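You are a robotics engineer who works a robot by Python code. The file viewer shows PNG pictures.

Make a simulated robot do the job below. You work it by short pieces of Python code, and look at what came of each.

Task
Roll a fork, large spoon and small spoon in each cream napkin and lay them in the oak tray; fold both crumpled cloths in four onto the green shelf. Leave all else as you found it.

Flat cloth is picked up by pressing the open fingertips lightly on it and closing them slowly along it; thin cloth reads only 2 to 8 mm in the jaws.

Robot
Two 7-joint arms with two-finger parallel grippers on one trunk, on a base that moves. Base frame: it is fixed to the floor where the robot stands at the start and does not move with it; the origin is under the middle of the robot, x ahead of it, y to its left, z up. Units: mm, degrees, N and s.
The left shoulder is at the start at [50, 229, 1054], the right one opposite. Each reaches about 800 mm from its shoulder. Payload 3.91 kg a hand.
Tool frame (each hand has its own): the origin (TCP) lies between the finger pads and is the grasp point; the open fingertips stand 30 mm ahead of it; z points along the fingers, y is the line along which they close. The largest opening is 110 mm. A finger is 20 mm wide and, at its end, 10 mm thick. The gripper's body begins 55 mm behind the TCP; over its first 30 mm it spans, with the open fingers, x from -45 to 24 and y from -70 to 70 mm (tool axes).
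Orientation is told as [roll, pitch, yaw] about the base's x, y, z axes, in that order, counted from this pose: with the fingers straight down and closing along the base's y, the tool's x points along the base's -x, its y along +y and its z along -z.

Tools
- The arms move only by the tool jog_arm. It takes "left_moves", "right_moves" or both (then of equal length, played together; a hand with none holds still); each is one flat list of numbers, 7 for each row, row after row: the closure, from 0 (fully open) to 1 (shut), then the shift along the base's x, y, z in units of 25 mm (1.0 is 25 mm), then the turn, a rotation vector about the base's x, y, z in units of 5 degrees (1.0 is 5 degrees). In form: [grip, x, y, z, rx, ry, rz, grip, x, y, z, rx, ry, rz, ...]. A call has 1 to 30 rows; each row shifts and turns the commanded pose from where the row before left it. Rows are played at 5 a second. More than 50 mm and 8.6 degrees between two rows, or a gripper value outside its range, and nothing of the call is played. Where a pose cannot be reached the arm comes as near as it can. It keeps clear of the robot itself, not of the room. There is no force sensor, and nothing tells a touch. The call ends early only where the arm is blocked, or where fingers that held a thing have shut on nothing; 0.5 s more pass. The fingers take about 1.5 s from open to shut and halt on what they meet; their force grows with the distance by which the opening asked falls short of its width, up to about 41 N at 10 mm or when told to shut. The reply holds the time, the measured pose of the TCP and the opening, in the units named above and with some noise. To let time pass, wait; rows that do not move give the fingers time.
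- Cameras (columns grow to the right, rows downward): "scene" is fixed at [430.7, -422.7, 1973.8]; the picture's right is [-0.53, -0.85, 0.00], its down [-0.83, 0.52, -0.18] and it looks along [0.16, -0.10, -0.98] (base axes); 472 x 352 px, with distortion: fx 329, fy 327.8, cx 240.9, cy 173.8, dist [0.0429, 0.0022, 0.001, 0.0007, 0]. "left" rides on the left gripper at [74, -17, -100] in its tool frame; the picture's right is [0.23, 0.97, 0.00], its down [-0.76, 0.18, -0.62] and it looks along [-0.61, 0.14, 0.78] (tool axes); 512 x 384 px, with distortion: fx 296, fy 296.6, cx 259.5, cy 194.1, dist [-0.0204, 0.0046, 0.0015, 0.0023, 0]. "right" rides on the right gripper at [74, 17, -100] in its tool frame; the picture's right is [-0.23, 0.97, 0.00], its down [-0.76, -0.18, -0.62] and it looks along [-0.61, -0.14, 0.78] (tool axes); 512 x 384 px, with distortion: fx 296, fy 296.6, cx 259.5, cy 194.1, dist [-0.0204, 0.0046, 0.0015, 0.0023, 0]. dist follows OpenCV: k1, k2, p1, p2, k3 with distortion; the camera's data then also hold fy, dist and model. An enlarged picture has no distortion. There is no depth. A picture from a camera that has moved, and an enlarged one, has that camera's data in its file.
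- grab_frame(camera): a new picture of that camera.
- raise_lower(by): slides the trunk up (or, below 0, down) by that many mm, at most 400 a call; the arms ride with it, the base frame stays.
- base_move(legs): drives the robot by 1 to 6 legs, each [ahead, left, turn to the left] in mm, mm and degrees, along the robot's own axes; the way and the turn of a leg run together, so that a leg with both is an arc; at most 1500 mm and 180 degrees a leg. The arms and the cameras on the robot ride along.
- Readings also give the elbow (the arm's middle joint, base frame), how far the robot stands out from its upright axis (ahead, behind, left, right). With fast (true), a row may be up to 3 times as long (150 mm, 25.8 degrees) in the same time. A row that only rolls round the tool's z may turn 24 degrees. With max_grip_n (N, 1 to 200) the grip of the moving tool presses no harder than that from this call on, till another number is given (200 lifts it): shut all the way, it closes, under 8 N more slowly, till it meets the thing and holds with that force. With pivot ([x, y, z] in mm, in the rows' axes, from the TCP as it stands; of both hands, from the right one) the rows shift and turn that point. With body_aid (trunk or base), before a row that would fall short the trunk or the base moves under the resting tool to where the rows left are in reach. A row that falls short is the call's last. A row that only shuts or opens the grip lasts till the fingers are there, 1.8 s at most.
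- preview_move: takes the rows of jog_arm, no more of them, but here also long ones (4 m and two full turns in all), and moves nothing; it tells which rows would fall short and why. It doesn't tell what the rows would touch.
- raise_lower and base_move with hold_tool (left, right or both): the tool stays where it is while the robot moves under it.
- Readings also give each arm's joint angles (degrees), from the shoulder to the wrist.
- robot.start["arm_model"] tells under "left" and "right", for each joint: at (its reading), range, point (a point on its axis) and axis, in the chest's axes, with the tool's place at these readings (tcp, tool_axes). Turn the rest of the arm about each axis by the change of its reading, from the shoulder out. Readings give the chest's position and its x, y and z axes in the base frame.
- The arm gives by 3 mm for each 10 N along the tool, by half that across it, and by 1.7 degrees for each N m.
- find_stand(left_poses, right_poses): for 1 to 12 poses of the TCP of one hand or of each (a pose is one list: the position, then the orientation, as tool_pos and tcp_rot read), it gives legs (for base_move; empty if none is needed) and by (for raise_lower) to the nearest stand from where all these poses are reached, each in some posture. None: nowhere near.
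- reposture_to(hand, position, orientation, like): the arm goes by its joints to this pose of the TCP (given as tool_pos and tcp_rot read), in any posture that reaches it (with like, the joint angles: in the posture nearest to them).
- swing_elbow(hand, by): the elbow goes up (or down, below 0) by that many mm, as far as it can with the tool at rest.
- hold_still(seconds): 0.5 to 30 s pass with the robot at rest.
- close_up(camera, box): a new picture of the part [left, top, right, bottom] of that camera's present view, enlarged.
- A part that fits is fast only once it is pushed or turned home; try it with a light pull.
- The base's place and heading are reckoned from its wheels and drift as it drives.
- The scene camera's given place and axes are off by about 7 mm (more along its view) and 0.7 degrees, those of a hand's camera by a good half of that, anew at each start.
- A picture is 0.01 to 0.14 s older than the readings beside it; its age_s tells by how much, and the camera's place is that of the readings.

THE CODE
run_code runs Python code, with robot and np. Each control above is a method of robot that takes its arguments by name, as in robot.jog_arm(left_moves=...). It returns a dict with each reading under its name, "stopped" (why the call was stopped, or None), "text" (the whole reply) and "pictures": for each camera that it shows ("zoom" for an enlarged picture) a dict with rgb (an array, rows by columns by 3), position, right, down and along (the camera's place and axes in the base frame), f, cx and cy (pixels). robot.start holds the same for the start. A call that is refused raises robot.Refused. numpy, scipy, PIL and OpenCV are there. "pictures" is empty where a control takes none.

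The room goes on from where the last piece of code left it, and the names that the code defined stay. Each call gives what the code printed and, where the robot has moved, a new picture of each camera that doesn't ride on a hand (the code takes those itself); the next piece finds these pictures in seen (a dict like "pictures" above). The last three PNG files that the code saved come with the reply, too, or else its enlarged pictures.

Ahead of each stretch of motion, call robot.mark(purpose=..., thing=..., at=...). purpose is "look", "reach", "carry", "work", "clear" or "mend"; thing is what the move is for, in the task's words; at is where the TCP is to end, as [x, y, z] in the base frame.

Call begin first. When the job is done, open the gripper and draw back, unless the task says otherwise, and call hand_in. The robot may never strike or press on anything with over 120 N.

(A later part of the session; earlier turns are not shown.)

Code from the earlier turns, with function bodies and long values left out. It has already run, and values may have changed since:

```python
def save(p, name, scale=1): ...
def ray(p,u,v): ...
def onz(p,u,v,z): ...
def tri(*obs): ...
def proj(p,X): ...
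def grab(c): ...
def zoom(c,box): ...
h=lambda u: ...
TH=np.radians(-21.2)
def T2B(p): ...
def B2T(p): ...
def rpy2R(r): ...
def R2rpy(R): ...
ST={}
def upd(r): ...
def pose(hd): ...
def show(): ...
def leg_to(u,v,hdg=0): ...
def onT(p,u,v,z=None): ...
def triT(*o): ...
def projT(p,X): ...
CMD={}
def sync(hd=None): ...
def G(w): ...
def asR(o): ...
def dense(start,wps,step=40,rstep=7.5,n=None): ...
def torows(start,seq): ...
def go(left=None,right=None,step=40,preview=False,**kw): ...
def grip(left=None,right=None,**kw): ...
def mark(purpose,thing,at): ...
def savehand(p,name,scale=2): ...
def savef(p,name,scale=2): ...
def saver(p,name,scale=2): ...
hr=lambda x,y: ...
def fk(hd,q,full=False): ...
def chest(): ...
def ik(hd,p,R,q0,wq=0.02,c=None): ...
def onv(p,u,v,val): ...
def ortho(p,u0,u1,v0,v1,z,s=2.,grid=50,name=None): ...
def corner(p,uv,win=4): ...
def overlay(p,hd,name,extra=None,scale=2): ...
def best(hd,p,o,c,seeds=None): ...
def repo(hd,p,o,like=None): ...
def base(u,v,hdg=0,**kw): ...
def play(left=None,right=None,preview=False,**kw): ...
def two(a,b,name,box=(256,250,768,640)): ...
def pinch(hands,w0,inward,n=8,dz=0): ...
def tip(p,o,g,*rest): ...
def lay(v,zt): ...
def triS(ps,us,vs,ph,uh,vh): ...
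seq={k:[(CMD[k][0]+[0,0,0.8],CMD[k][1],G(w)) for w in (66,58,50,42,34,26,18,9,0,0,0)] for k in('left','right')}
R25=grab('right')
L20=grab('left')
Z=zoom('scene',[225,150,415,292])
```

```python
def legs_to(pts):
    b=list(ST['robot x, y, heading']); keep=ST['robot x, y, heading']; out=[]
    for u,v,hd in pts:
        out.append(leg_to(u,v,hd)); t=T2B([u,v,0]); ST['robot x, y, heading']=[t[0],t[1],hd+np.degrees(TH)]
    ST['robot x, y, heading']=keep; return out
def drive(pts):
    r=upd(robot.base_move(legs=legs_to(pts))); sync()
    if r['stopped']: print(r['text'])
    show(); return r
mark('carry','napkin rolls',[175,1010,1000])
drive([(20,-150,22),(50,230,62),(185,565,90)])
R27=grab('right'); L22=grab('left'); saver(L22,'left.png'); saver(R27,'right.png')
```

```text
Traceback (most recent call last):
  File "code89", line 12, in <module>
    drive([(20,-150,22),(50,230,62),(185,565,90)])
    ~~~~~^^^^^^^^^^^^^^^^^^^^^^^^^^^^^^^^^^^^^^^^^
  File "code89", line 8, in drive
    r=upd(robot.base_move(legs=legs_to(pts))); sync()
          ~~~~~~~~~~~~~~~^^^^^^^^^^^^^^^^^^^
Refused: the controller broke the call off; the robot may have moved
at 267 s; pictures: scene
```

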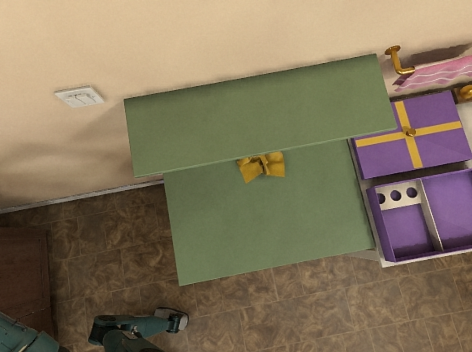

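```python
R27=grab('right'); L22=grab('left'); saver(L22,'left.png'); saver(R27,'right.png')
print(B2T(R27['position']),B2T(L22['position']))
r=upd(robot.hold_still(seconds=0.5)); print(r['text']); sync(); show()
```

```text
[ 344.4  633.3 1099. ] [ 137.7  707.7 1100.3]
time_s: 271.7
left_tool_pos: [417.7, 676.3, 999.6]
left_tcp_rot: [0.0, 0.3, 49.2]
left_gripper_width: 6.6
left_joint angles: [113.3, 32.6, -96.3, 97.1, -69.5, 94.2, -116.2]
left_elbow: [124.1, 734.1, 1162.0]
right_tool_pos: [611.4, 511.1, 999.1]
right_tcp_rot: [-0.1, -0.1, 49.4]
right_gripper_width: 6.3
right_joint angles: [111.8, 35.4, -94.4, 98.3, 108.7, -95.7, 63.2]
right_elbow: [708.1, 229.2, 1153.0]
trunk travel left (down, up): [-277.0, 226.0]
robot x, y, heading: [216.4, 258.4, 49.2]
stands out: [490.0, 300.0, 440.0, 460.0]
chest position: [217.5, 258.9, 1056.6]
chest axes: [[0.6496, 0.7603, -0.0002], [-0.7603, 0.6496, 0.0], [0.0001, 0.0001, 1.0]]
left [144.9 781.6 999.6] [ 0.   0.3 70.4] w 6.6 q [113.3, 32.6, -96.3, 97.1, -69.5, 94.2, -116.2] elb [-149.8  729.3 1162. ]
right [385.2 697.6 999.1] [-0.1 -0.1 70.6] w 6.3 q [111.8, 35.4, -94.4, 98.3, 108.7, -95.7, 63.2] elb [ 577.3  469.8 1153. ]
base [108.3 319.2] 70.4 chest z 1056.6 t 271.7 stopped None out [490.0, 300.0, 440.0, 460.0]
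at 272 s; pictures: scene, left.png, right.png
```

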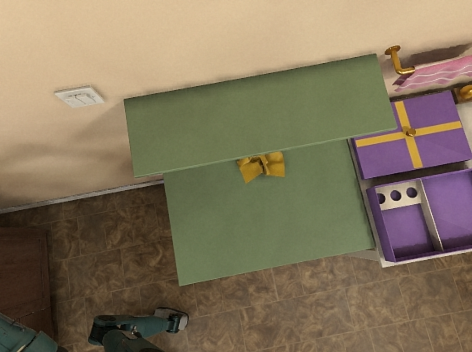

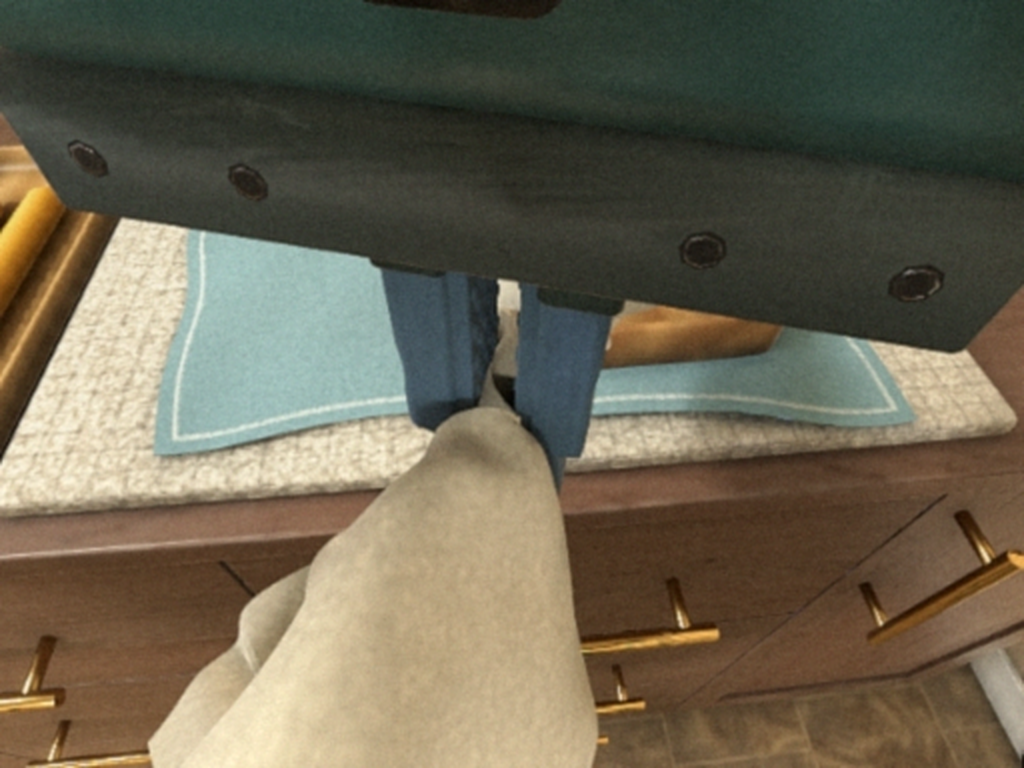

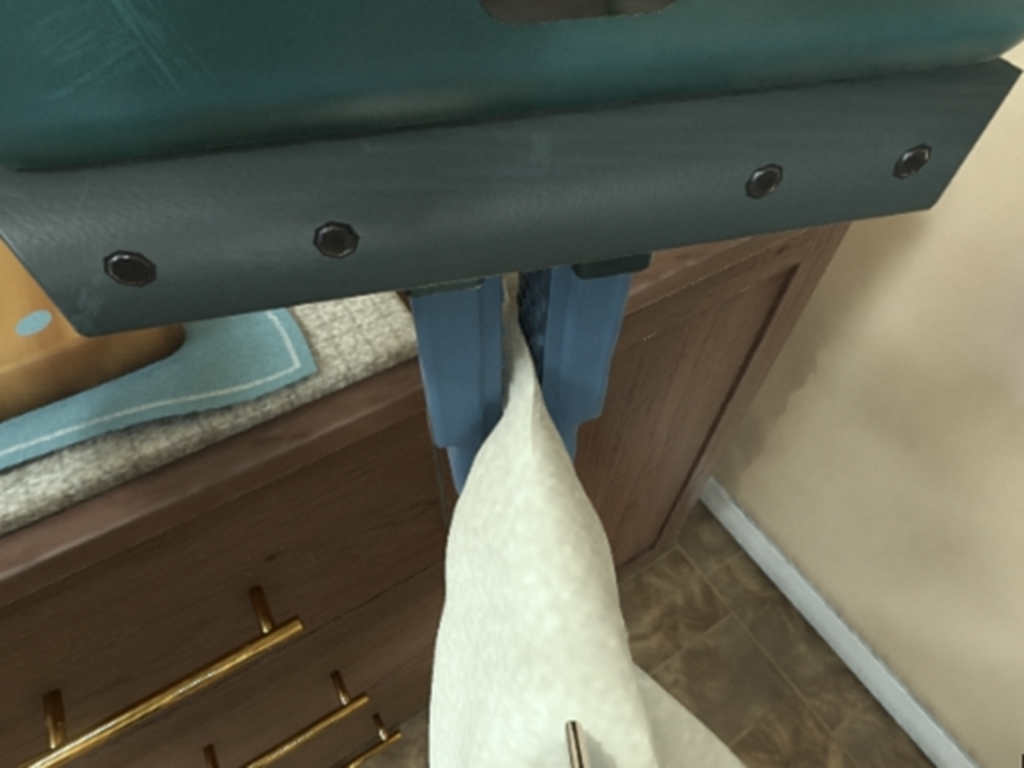

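```python
for n,a,b in [('cloth corner',(913,422),(316,373)),('tray corner',(775,350),(183,343)),('handle end',(718,633),(302,627))]:
    print(n,triT((L22,*hr(*a)),(R27,*hr(*b))))
```

```text
cloth corner (array([367.2, 853.6, 851.2]), [2.9, 2.9])
tray corner (array([312.8, 906.8, 855.8]), [4.2, 4.2])
handle end (array([293.6, 802.2, 685.1]), [1.8, 1.8])
at 272 s; pictures: none, as the robot has not moved
```

```python
try: drive([(215,515,90)])
except robot.Refused as e:
    print(e); upd(robot.hold_still(seconds=0.5)); sync(); show()
R28=grab('right'); L23=grab('left'); saver(L23,'left.png'); saver(R28,'right.png')
```

```text
time_s: 283.0
left_tool_pos: [429.9, 842.3, 999.7]
left_tcp_rot: [0.0, 0.3, 67.5]
left_gripper_width: 6.6
left_joint angles: [113.3, 32.6, -96.3, 97.1, -69.5, 94.2, -116.2]
left_elbow: [132.9, 805.2, 1161.8]
right_tool_pos: [665.8, 746.4, 999.1]
right_tcp_rot: [-0.1, -0.1, 67.6]
right_gripper_width: 6.3
right_joint angles: [111.8, 35.4, -94.4, 98.3, 108.7, -95.7, 63.2]
right_elbow: [846.0, 508.0, 1153.1]
trunk travel left (down, up): [-277.0, 226.0]
robot x, y, heading: [369.3, 386.5, 67.8]
stands out: [490.0, 300.0, 440.0, 460.0]
chest position: [370.4, 383.5, 1056.7]
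chest axes: [[0.3791, 0.9253, -0.0002], [-0.9253, 0.3791, 0.0], [0.0001, 0.0002, 1.0]]
stopped in leg 1: the robot was blocked (the scanner: something stands in the base's way); the commanded pose is now the measured one
left [ 96.2 940.8 999.7] [ 0.   0.3 88.7] w 6.6 q [113.3, 32.6, -96.3, 97.1, -69.5, 94.2, -116.2] elb [-167.3  798.8 1161.8]
right [350.8 936.7 999.1] [-0.1 -0.1 88.8] w 6.3 q [111.8, 35.4, -94.4, 98.3, 108.7, -95.7, 63.2] elb [ 605.   779.6 1153.1]
base [204.5 493.9] 89.0 chest z 1056.7 t 283.0 stopped stopped in leg 1: the robot was blocked (the scanner: something stands in the base's way); the commanded pose is now the measured one out [490.0, 300.0, 440.0, 460.0]
at 283 s; pictures: scene, left.png, right.png
```

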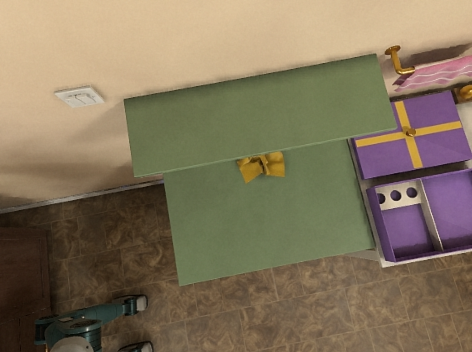

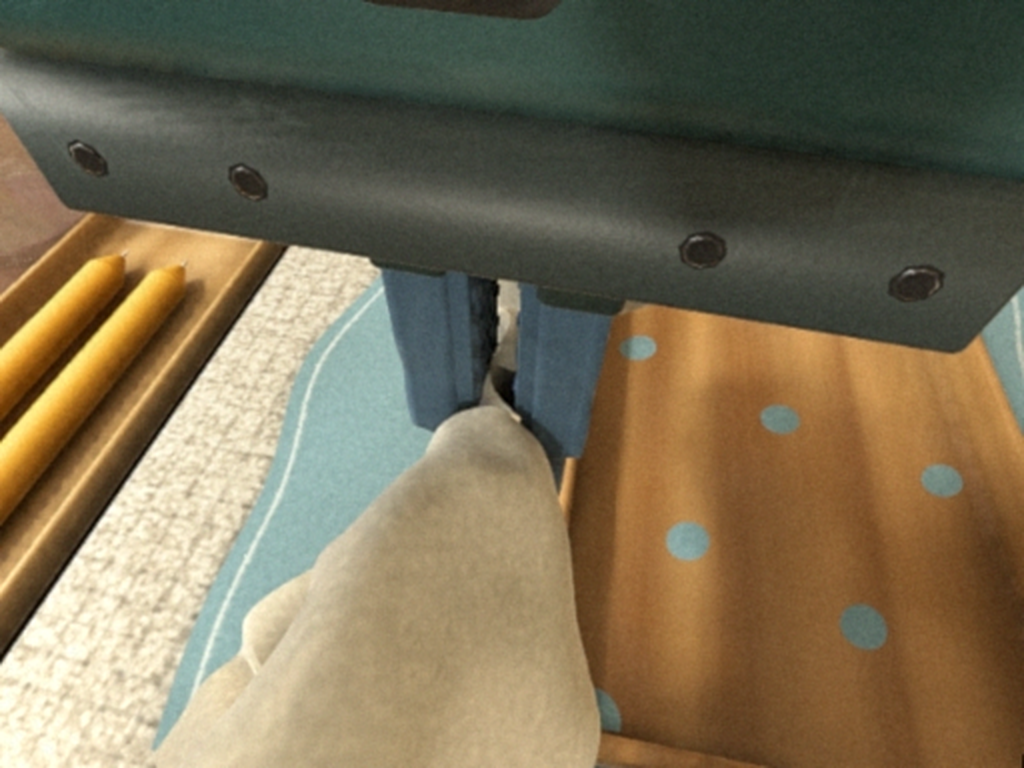

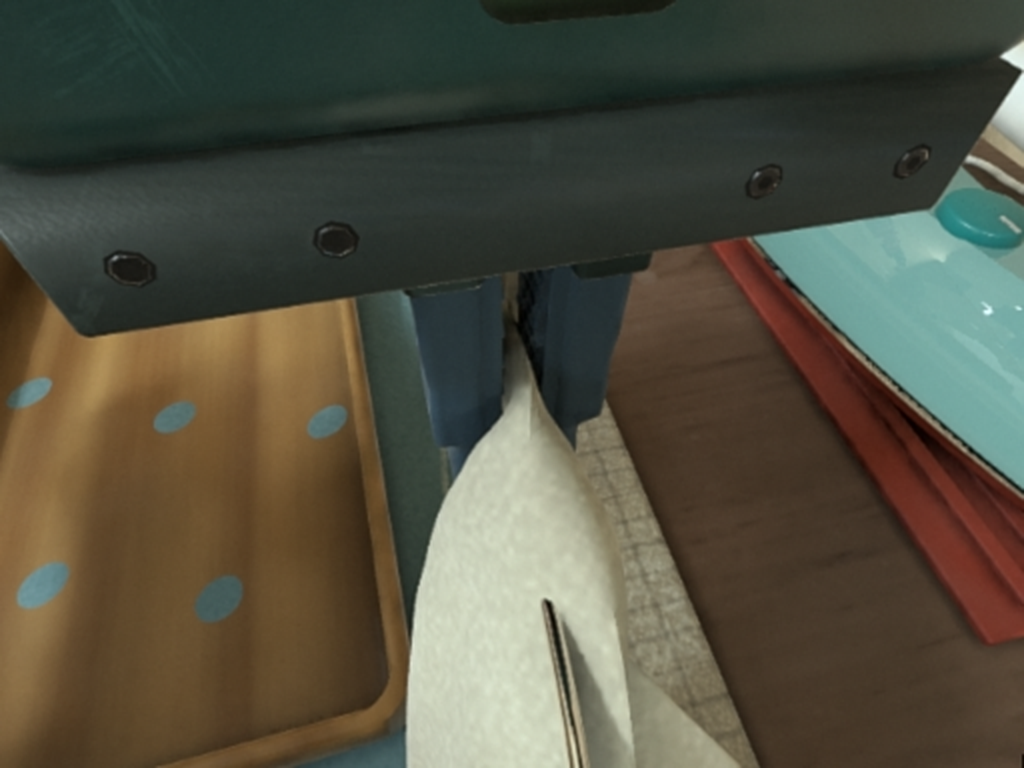

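```python
zs=[]
for a,b in [((780,418),(174,416)),((941,480),(327,421)),((863,627),(219,598)),((687,540),(42,585)),((638,347),(29,392))]:
    x,e=triT((L23,*hr(*a)),(R28,*hr(*b))); print(x,e); zs.append(x[2])
zf=np.mean(zs)
for z in (zf+24,):
    print('right rim',[onT(R28,*hr(*x),z) for x in [(352,300),(382,500),(400,660),(380,722),(180,767)]])
    print('left rim',[onT(L23,*hr(*x),z) for x in [(572,460),(562,510),(610,748),(740,765),(980,345),(1023,440)]])
```

```text
[ 215.5 1064.   855.7] [3.0, 3.0]
[ 288.8 1043.4  854.6] [3.0, 3.0]
[240.4 965.5 855.7] [2.8, 2.8]
[169.9 988.3 856.4] [2.7, 2.7]
[ 141.6 1097.8  855.6] [3.3, 3.3]
right rim [array([ 311.2, 1103.6,  879.6]), array([312.1, 983.2, 879.6]), array([310.5, 920.8, 879.6]), array([301.5, 903.6, 879.6]), array([239.2, 906.3, 879.6])]
left rim [array([ 114.9, 1000.9,  879.6]), array([114.1, 977. , 879.6]), array([141.4, 898. , 879.6]), array([182.3, 901.4, 879.6]), array([ 308.1, 1107.7,  879.6]), array([ 311. , 1050.9,  879.6])]
at 283 s; pictures: none, as the robot has not moved
```

```python
mark('carry','right napkin roll',[262,1056,893])
go(right=[tip([345,1050,945],[0,0,90],1.,30),tip([305,1058,915],[6,0,90],1.,20),tip([272,1058,884],[12,0,90],1.,14),tip([255,1058,864],[15,0,90],1.,9)])
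R29=grab('right'); L24=grab('left'); saver(L24,'left.png'); saver(R29,'right.png')
```

```text
NOTE ["right joints allow a turn about the tool's z of: [130.0, -210.0]"]
right at [ 262.7 1057.7  897.4] [15.1 -0.4 89.9] w 6.3 err [-0.1 -0.3  4.4] 0.4
at 286 s; pictures: scene, left.png, right.png
```

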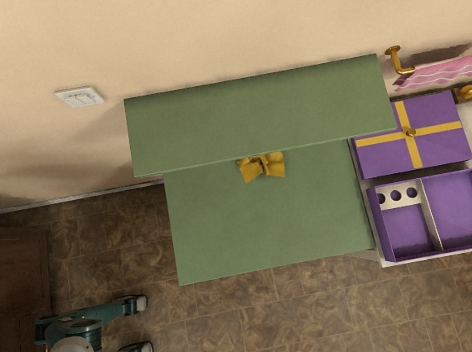

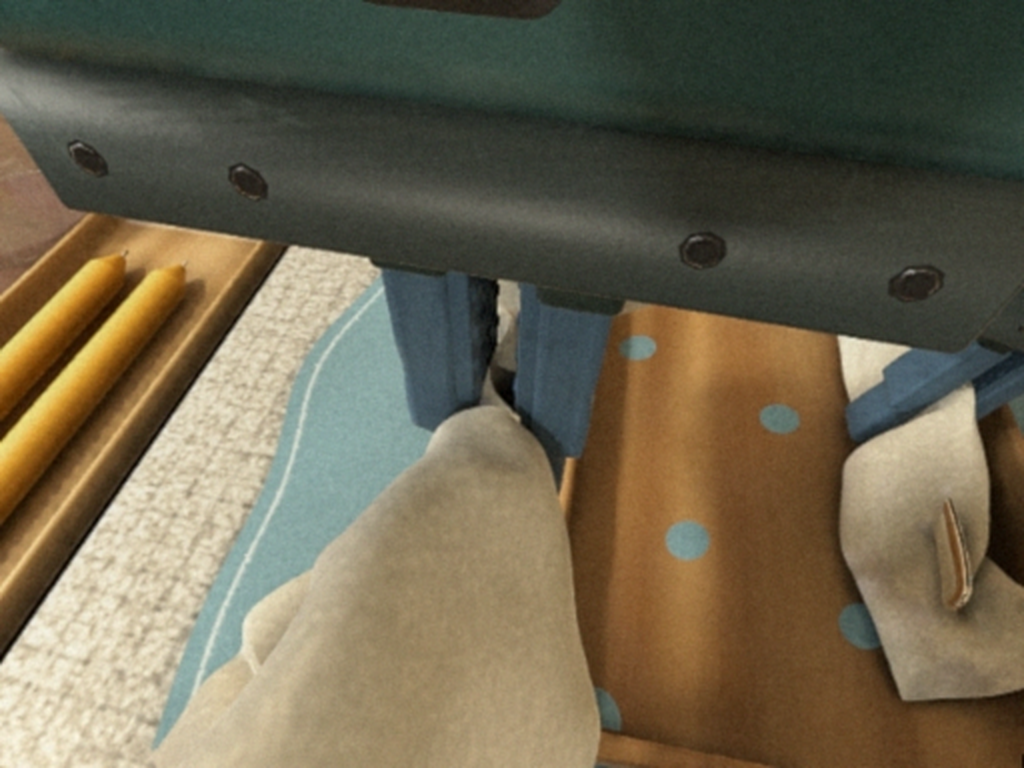

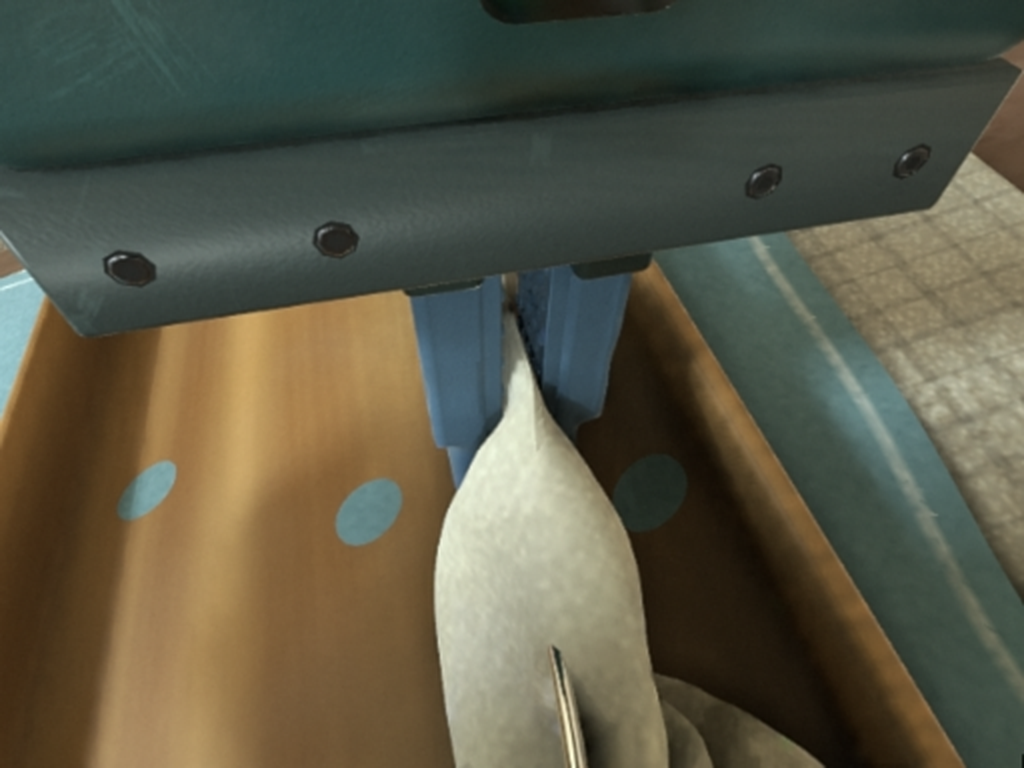

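```python
p0,R0_,_=CMD['right']
play(right=[(p0+[0,0,4+(w-7)/2*0.26],R0_,G(w)) for w in (14,20,27,34,42,42)])
mark('carry','left napkin roll',[168,1034,893])
go(right=[([272,1056,955],[12,0,90],G(44),16),([400,960,1010],[0,0,120],G(44),35)])
go(left=[tip([170,1010,965],[0,0,90],1.,30),tip([215,1034,935],[0,0,90],1.,20),tip([195,1034,895],[6,0,90],1.,14),tip([170,1034,875],[10,0,90],1.,10),tip([160,1034,865],[12,0,90],1.,8)])
R29=grab('right'); L24=grab('left'); saver(L24,'left.png'); saver(R29,'right.png')
```

```text
NOTE ["right joints allow a turn about the tool's z of: [130.0, -210.0]"]
right at [ 262.4 1056.9  901.3] [15.2  0.1 89.9] w 41.6 err [-0.3 -1.1 -0.2] 0.2
NOTE ["right joints allow a turn about the tool's z of: [150.0, -190.0]"]
right at [ 399.2  959.  1010.2] [ -0.1   0.  120. ] w 44.6 err [-0.8 -1.   0.2] 0.1
NOTE ["left joints allow a turn about the tool's z of: [40.0, -310.0]"]
left at [ 167.4 1033.6  897.4] [11.7 -0.3 90. ] w 6.6 err [ 1.1 -0.4  3.1] 0.4
at 301 s; pictures: scene, left.png, right.png
```

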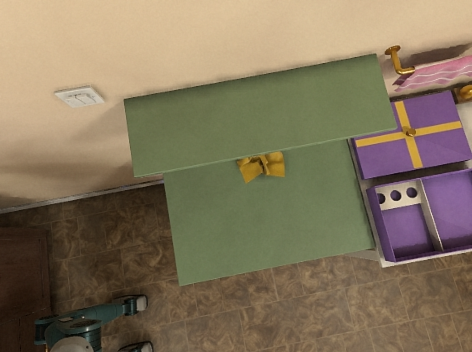

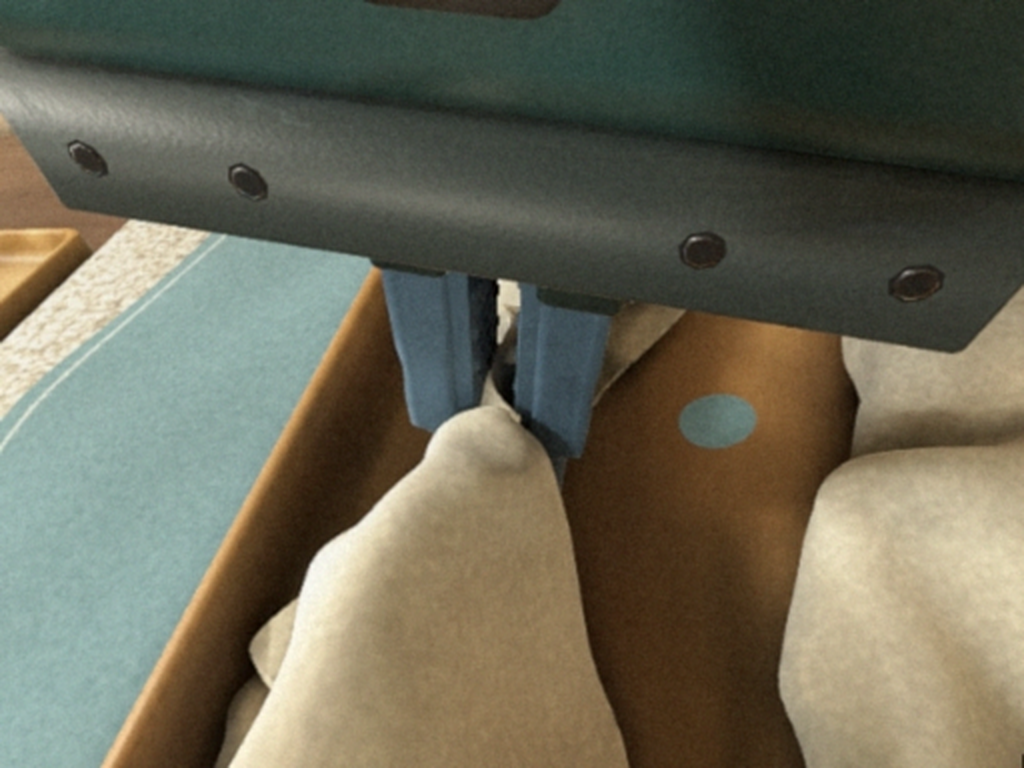

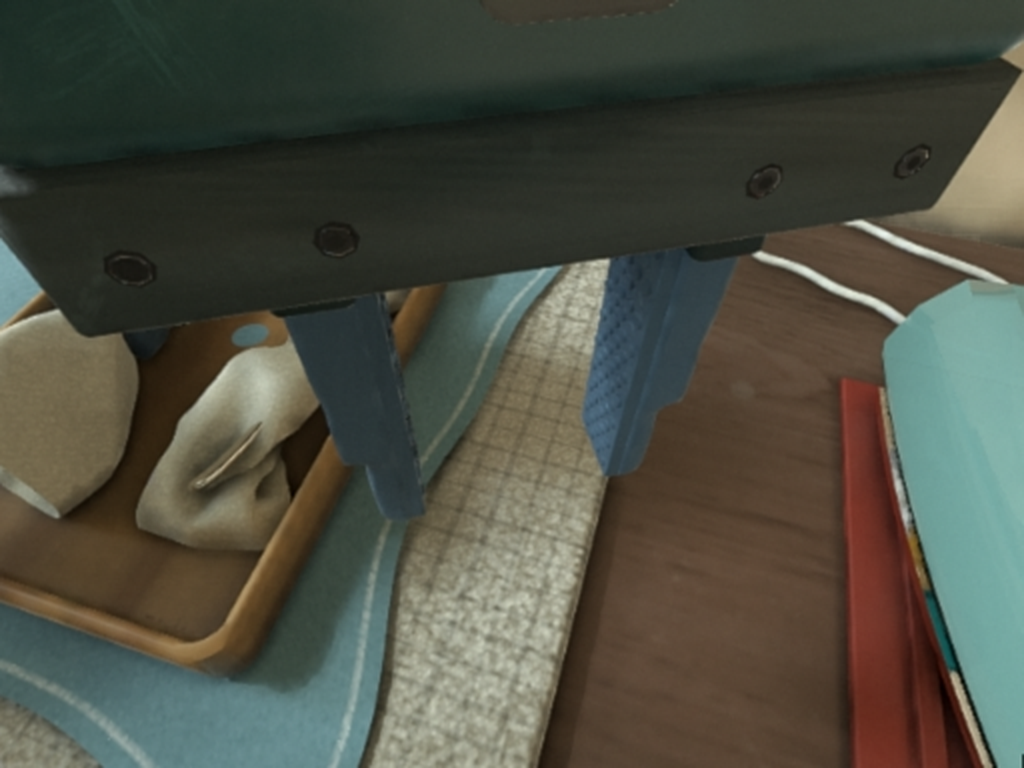

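```python
p0,R0_,_=CMD['left']
play(left=[(p0+[0,0,3+(w-7)/2*0.21],R0_,G(w)) for w in (14,20,27,34,42,42)])
mark('clear','left napkin roll',[200,950,1090])
go(left=[([176,1034,955],[10,0,90],G(50),16),([200,955,1090],[0,0,90],G(105),35)])
L25=grab('left'); saver(L25,'left.png'); ortho(L25,80,350,880,1220,870,3.2,name='o1.png')
ZR=zoom('right',[330,20,512,240]); saver(ZR,'z2.png')
```

```text
NOTE ["left joints allow a turn about the tool's z of: [40.0, -310.0]"]
left at [ 165.9 1034.2  900.9] [11.9 -0.1 90. ] w 41.9 err [-0.3  0.2 -0.1] 0.1
NOTE ["left joints allow a turn about the tool's z of: [60.0, -310.0]"]
left at [ 199.9  955.1 1089.8] [ 0.1 -0.2 90. ] w 105.3 err [-0.1  0.1 -0.2] 0.2
at 305 s; pictures: scene, left.png, o1.png, z2.png
```

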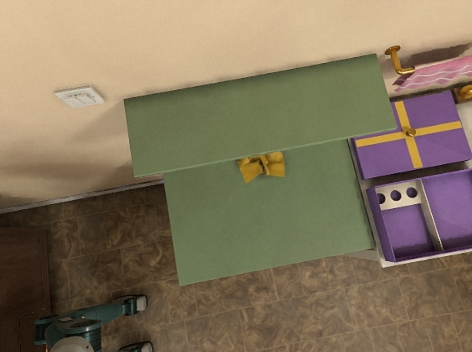

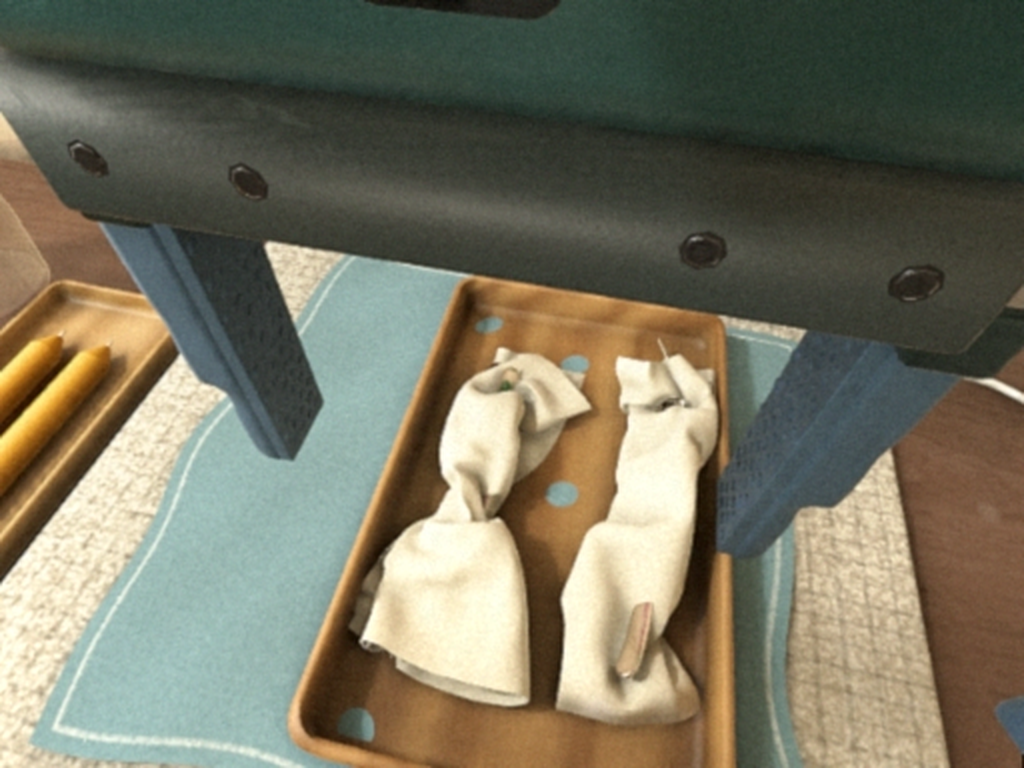

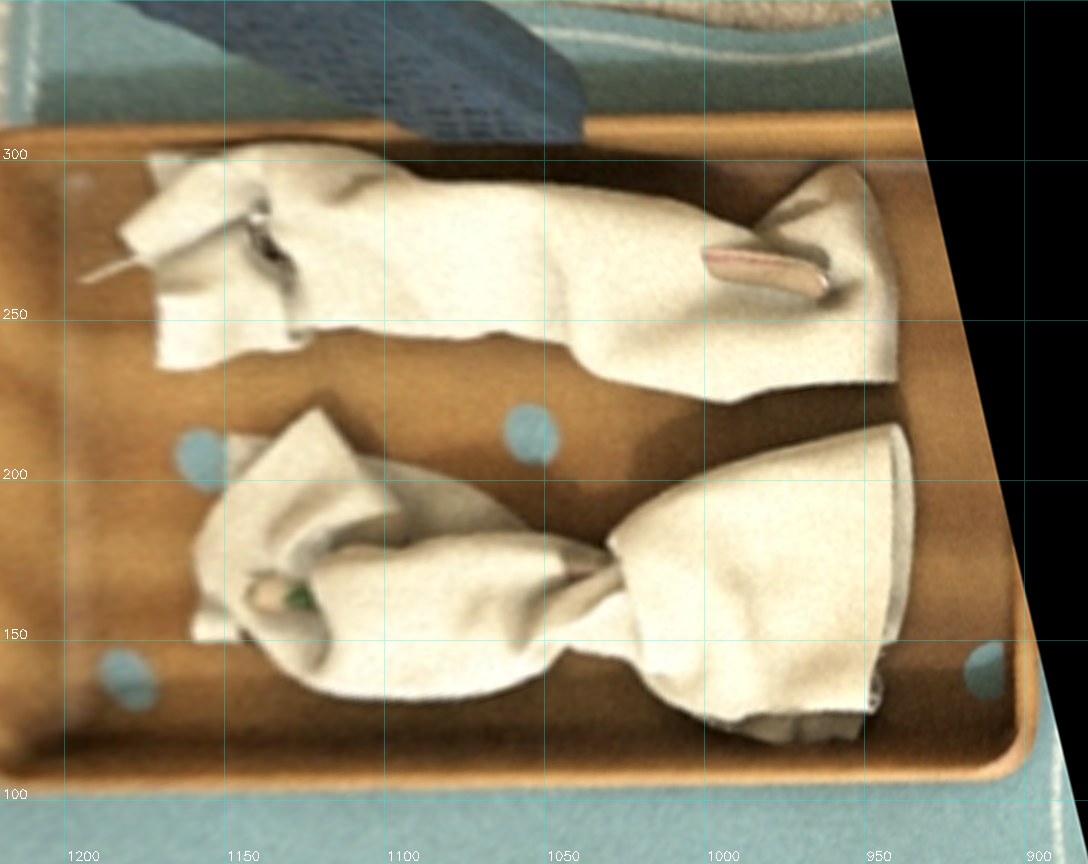

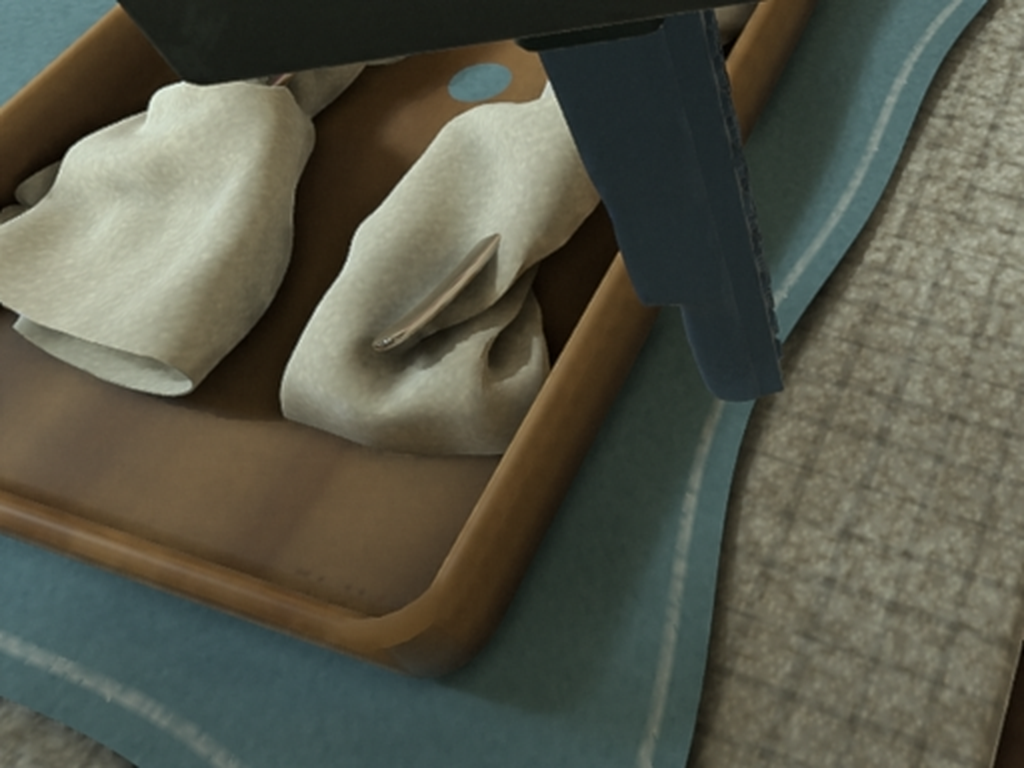

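```python
ZA=zoom('left',[140,130,320,230]); saver(ZA,'z1.png')
ZB=zoom('left',[220,20,350,150]); saver(ZB,'z2.png')
ZC=zoom('left',[140,10,270,130]); saver(ZC,'z3.png')
import time
```

```text
at 305 s; pictures: z1.png, z2.png, z3.png
```

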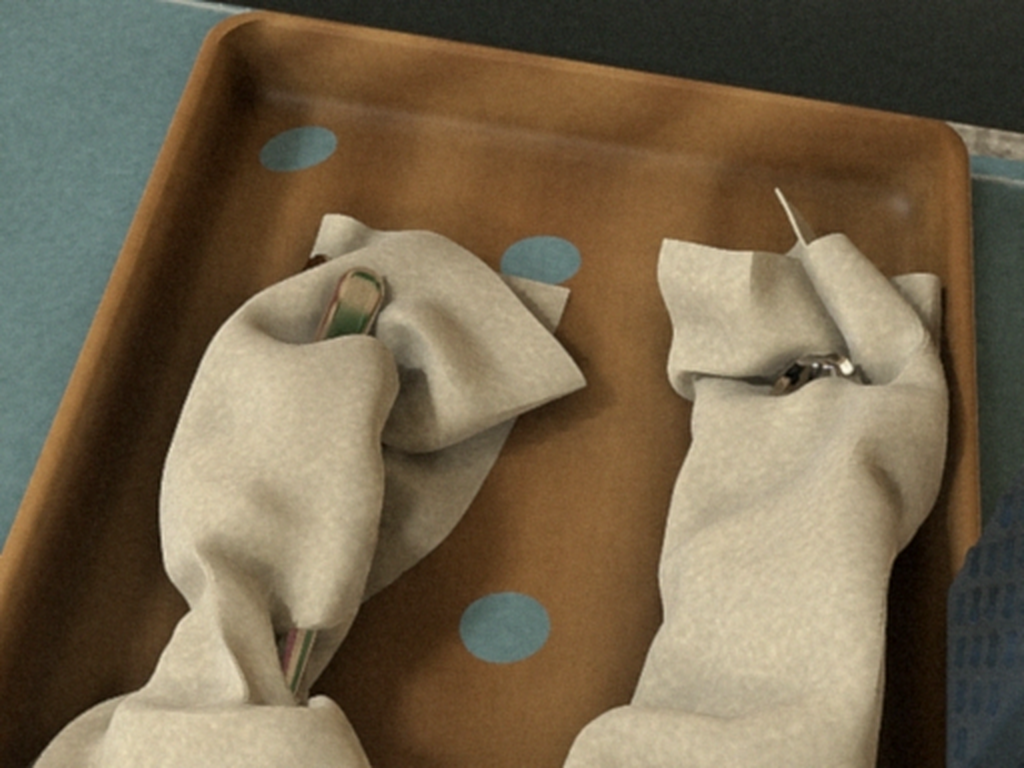

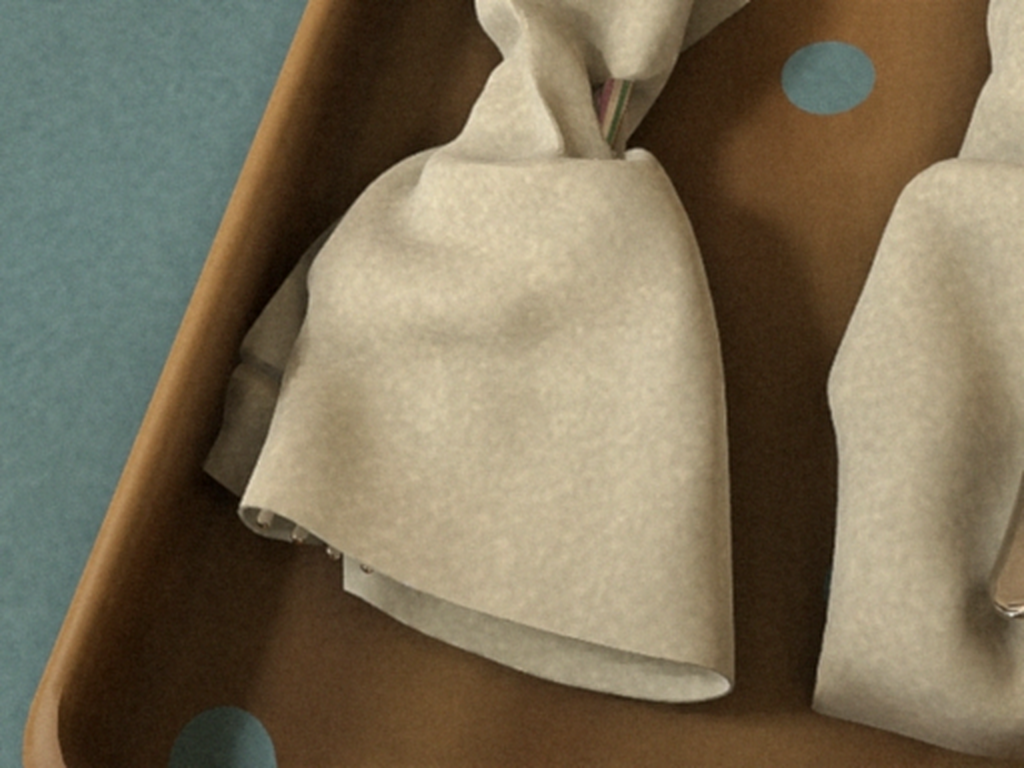

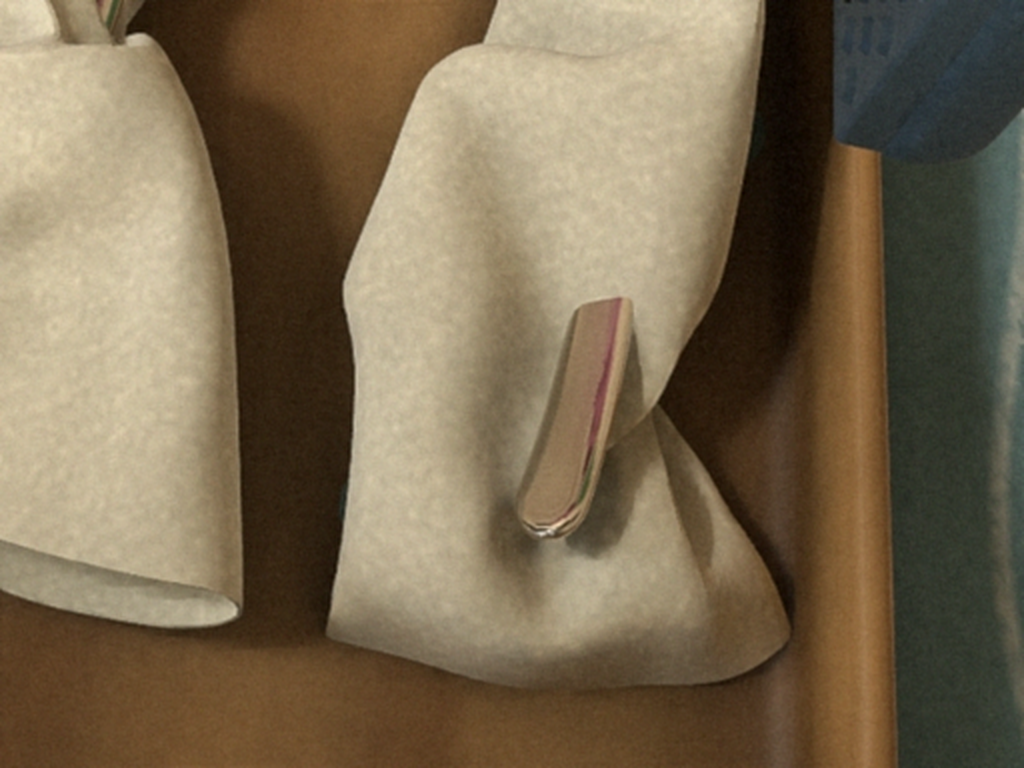

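```python
t0=time.time()
mark('mend','left napkin roll',[165,1036,895])
go(left=[([168,1030,960],[0,0,90],G(62),35),([166,1036,896],[0,0,90],G(60),16)])
play(left=[(CMD['left'][0],CMD['left'][1],G(w)) for w in (48,36,24,12,0,0,0)],max_grip_n=18)
go(left=[([164,1034,960],[0,0,90],1.,18),([70,960,1010],[0,0,90],1.,30)])
mark('mend','right napkin roll',[264,1060,896])
go(right=[([275,1050,975],[0,0,92],G(56),35),([265,1060,897],[0,0,90],G(56),16)])
play(right=[(CMD['right'][0],CMD['right'][1],G(w)) for w in (45,34,23,12,0,0,0)],max_grip_n=18)
go(right=[([266,1058,960],[0,0,90],1.,18),([330,960,1010],[0,0,90],1.,30)])
R25=grab('right'); L20=grab('left'); saver(L20,'left.png'); saver(R25,'right.png'); print(time.time()-t0)
```

```text
NOTE ["left joints allow a turn about the tool's z of: [40.0, -310.0]"]
left at [ 165.9 1035.7  895.4] [ 0.3  0.  89.8] w 61.1 err [-0.1 -0.3 -0.6] 0.4
NOTE ["left joints allow a turn about the tool's z of: [40.0, -310.0]"]
left at [ 165.9 1035.8  896.5] [-0.1 -0.2 89.8] w 8.2 err [-0.1 -0.2  0.5] 0.3
NOTE ["left joints allow a turn about the tool's z of: [50.0, -310.0]"]
left at [  70.2  960.  1010.7] [-0.3 -0.1 89.9] w 8.2 err [ 0.2 -0.   0.7] 0.3
NOTE ["right joints allow a turn about the tool's z of: [120.0, -220.0]"]
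STOPPED None ['right']
left [  69.8  957.5 1010.7] [-0.3 -0.1 89.9] w 8.2 q [113.9, 34.8, -96.9, 93.4, -69.9, 95.6, -120.6] elb [-177.6  792.4 1162. ]
right [ 264.3 1058.7  920.8] [-2.2 -0.8 90.1] w 55.8 q [100.3, 7.9, -99.2, 57.5, 100.8, -90.2, 47.4] elb [ 465.8  842.4 1109.1]
base [204.5 493.9] 89.0 chest z 1056.6 t 316.6 stopped None out [610.0, 300.0, 450.0, 320.0]
Traceback (most recent call last):
  File "code98", line 8, in <module>
    go(right=[([275,1050,975],[0,0,92],G(56),35),([265,1060,897],[0,0,90],G(56),16)])
    ~~^^^^^^^^^^^^^^^^^^^^^^^^^^^^^^^^^^^^^^^^^^^^^^^^^^^^^^^^^^^^^^^^^^^^^^^^^^^^^^^
  File "code7", line 58, in go
    return play(preview=preview,**s,**kw)
  File "code36", line 21, in play
    show(); raise RuntimeError('stopped')
            ^^^^^^^^^^^^^^^^^^^^^^^^^^^^^
RuntimeError: stopped
at 317 s; pictures: scene
```

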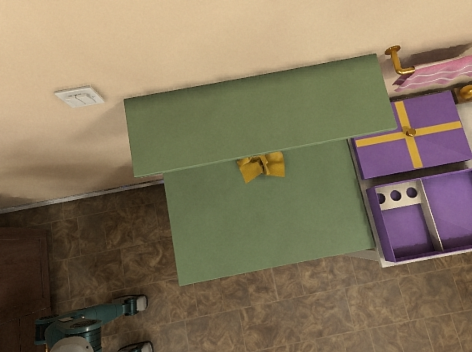

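```python
mark('mend','right napkin roll',[262,1060,935])
r=upd(robot.jog_arm(right_moves=[G(56),0,0,0.8,0,0,0, G(56),0,0,0.7,0,0,0])); sync('right'); show()
R25=grab('right'); saver(R25,'right.png'); ortho(R25,180,350,980,1200,880,4,name='o1.png')
```

```text
left [  70.4  960.1 1010.5] [-0.2  0.  89.9] w 8.2 q [114.1, 34.7, -96.8, 93.2, -69.7, 95.8, -120.7] elb [-176.5  792.6 1163.1]
right [ 264.6 1058.8  934.4] [ 0.  0. 90.] w 55.4 q [101.1, 9.0, -97.0, 57.7, 102.1, -91.4, 47.2] elb [ 471.   840.3 1112.9]
base [204.5 493.9] 89.0 chest z 1056.0 t 317.7 stopped None out [620.0, 300.0, 450.0, 330.0]
at 318 s; pictures: scene, right.png, o1.png
```

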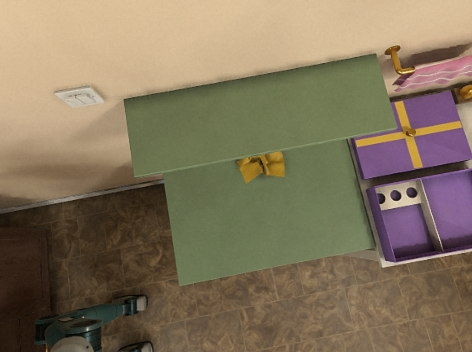

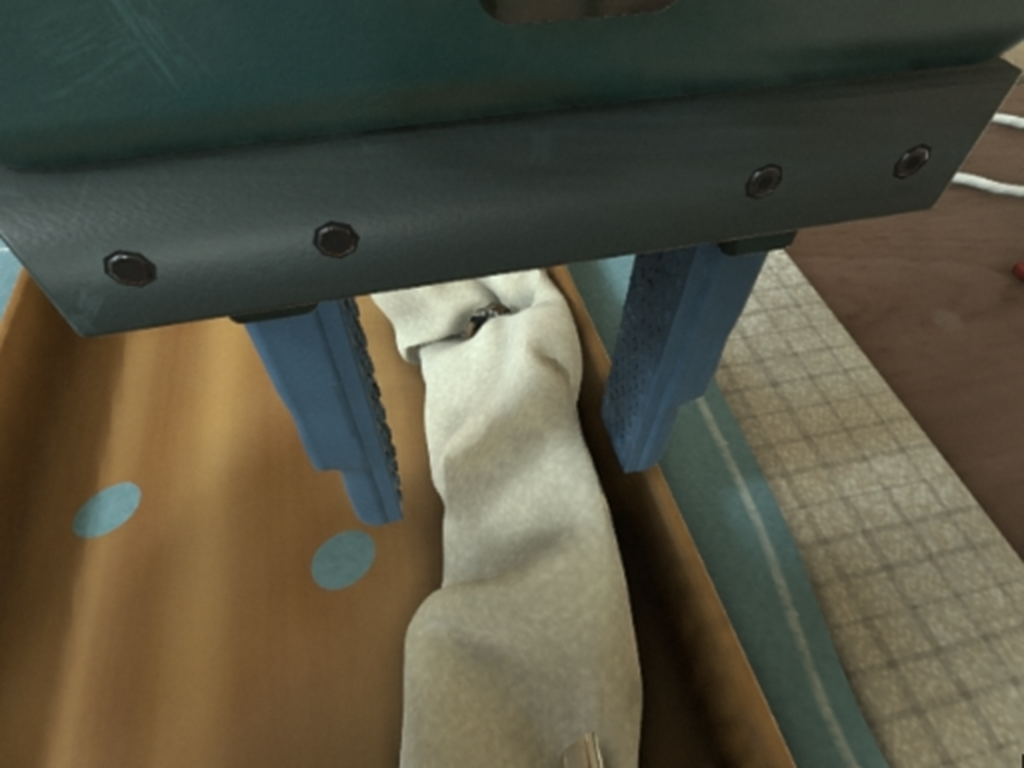

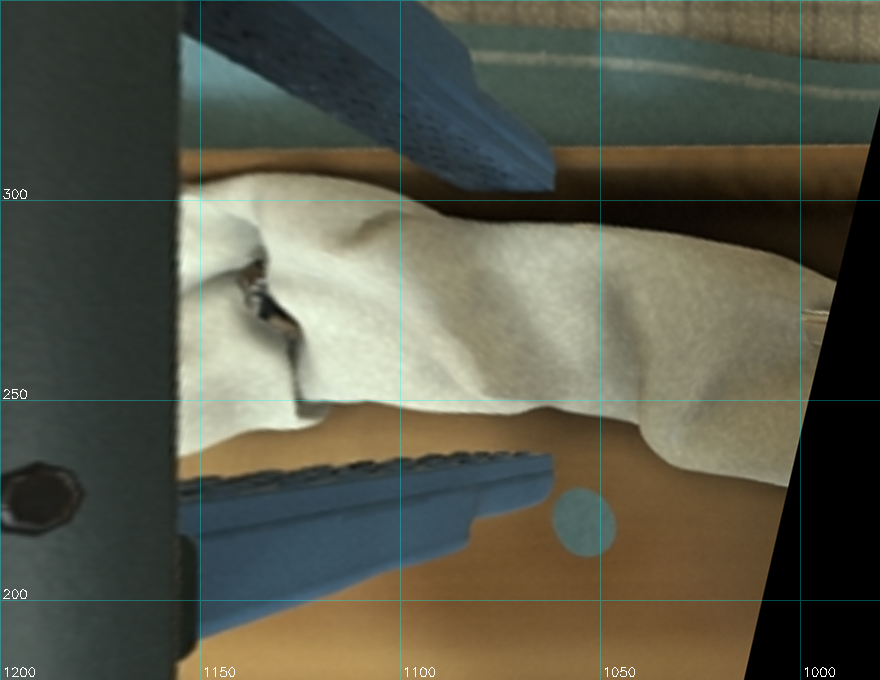

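```python
go(right=[([258,1060,926],[0,0,90],G(54),8),([258,1060,916],[0,0,90],G(54),8)])
assert pose('right')[0][2]-916<2
go(right=[([259,1060,899],[0,0,90],G(54),8)])
assert pose('right')[0][2]-899<4
play(right=[(CMD['right'][0],CMD['right'][1],G(w)) for w in (45,34,23,12,0,0,0)],max_grip_n=18)
go(right=[([260,1058,965],[0,0,90],1.,18),([330,960,1010],[0,0,90],1.,30)])
R25=grab('right'); L20=grab('left'); saver(L20,'left.png'); saver(R25,'right.png'); print(time.time()-t0)
```

```text
NOTE ["right joints allow a turn about the tool's z of: [130.0, -220.0]"]
right at [ 258.  1060.2  915.9] [ 0.  0. 90.] w 55.4 err [-0.   0.2 -0.1] 0.0
NOTE ["right joints allow a turn about the tool's z of: [140.0, -220.0]"]
right at [ 258.9 1060.4  898.4] [ 0.  0. 90.] w 55.4 err [-0.1  0.4 -0.6] 0.0
NOTE ["right joints allow a turn about the tool's z of: [140.0, -220.0]"]
right at [ 259.1 1060.3  900.9] [ 0.1  0.  89.8] w 6.6 err [0.1 0.3 1.9] 0.2
NOTE ["right joints allow a turn about the tool's z of: [130.0, -230.0]"]
right at [ 330.1  959.8 1009.5] [ 0.2 -0.1 89.8] w 6.6 err [ 0.1 -0.2 -0.5] 0.3
248.1572983264923
at 325 s; pictures: scene, left.png, right.png
```

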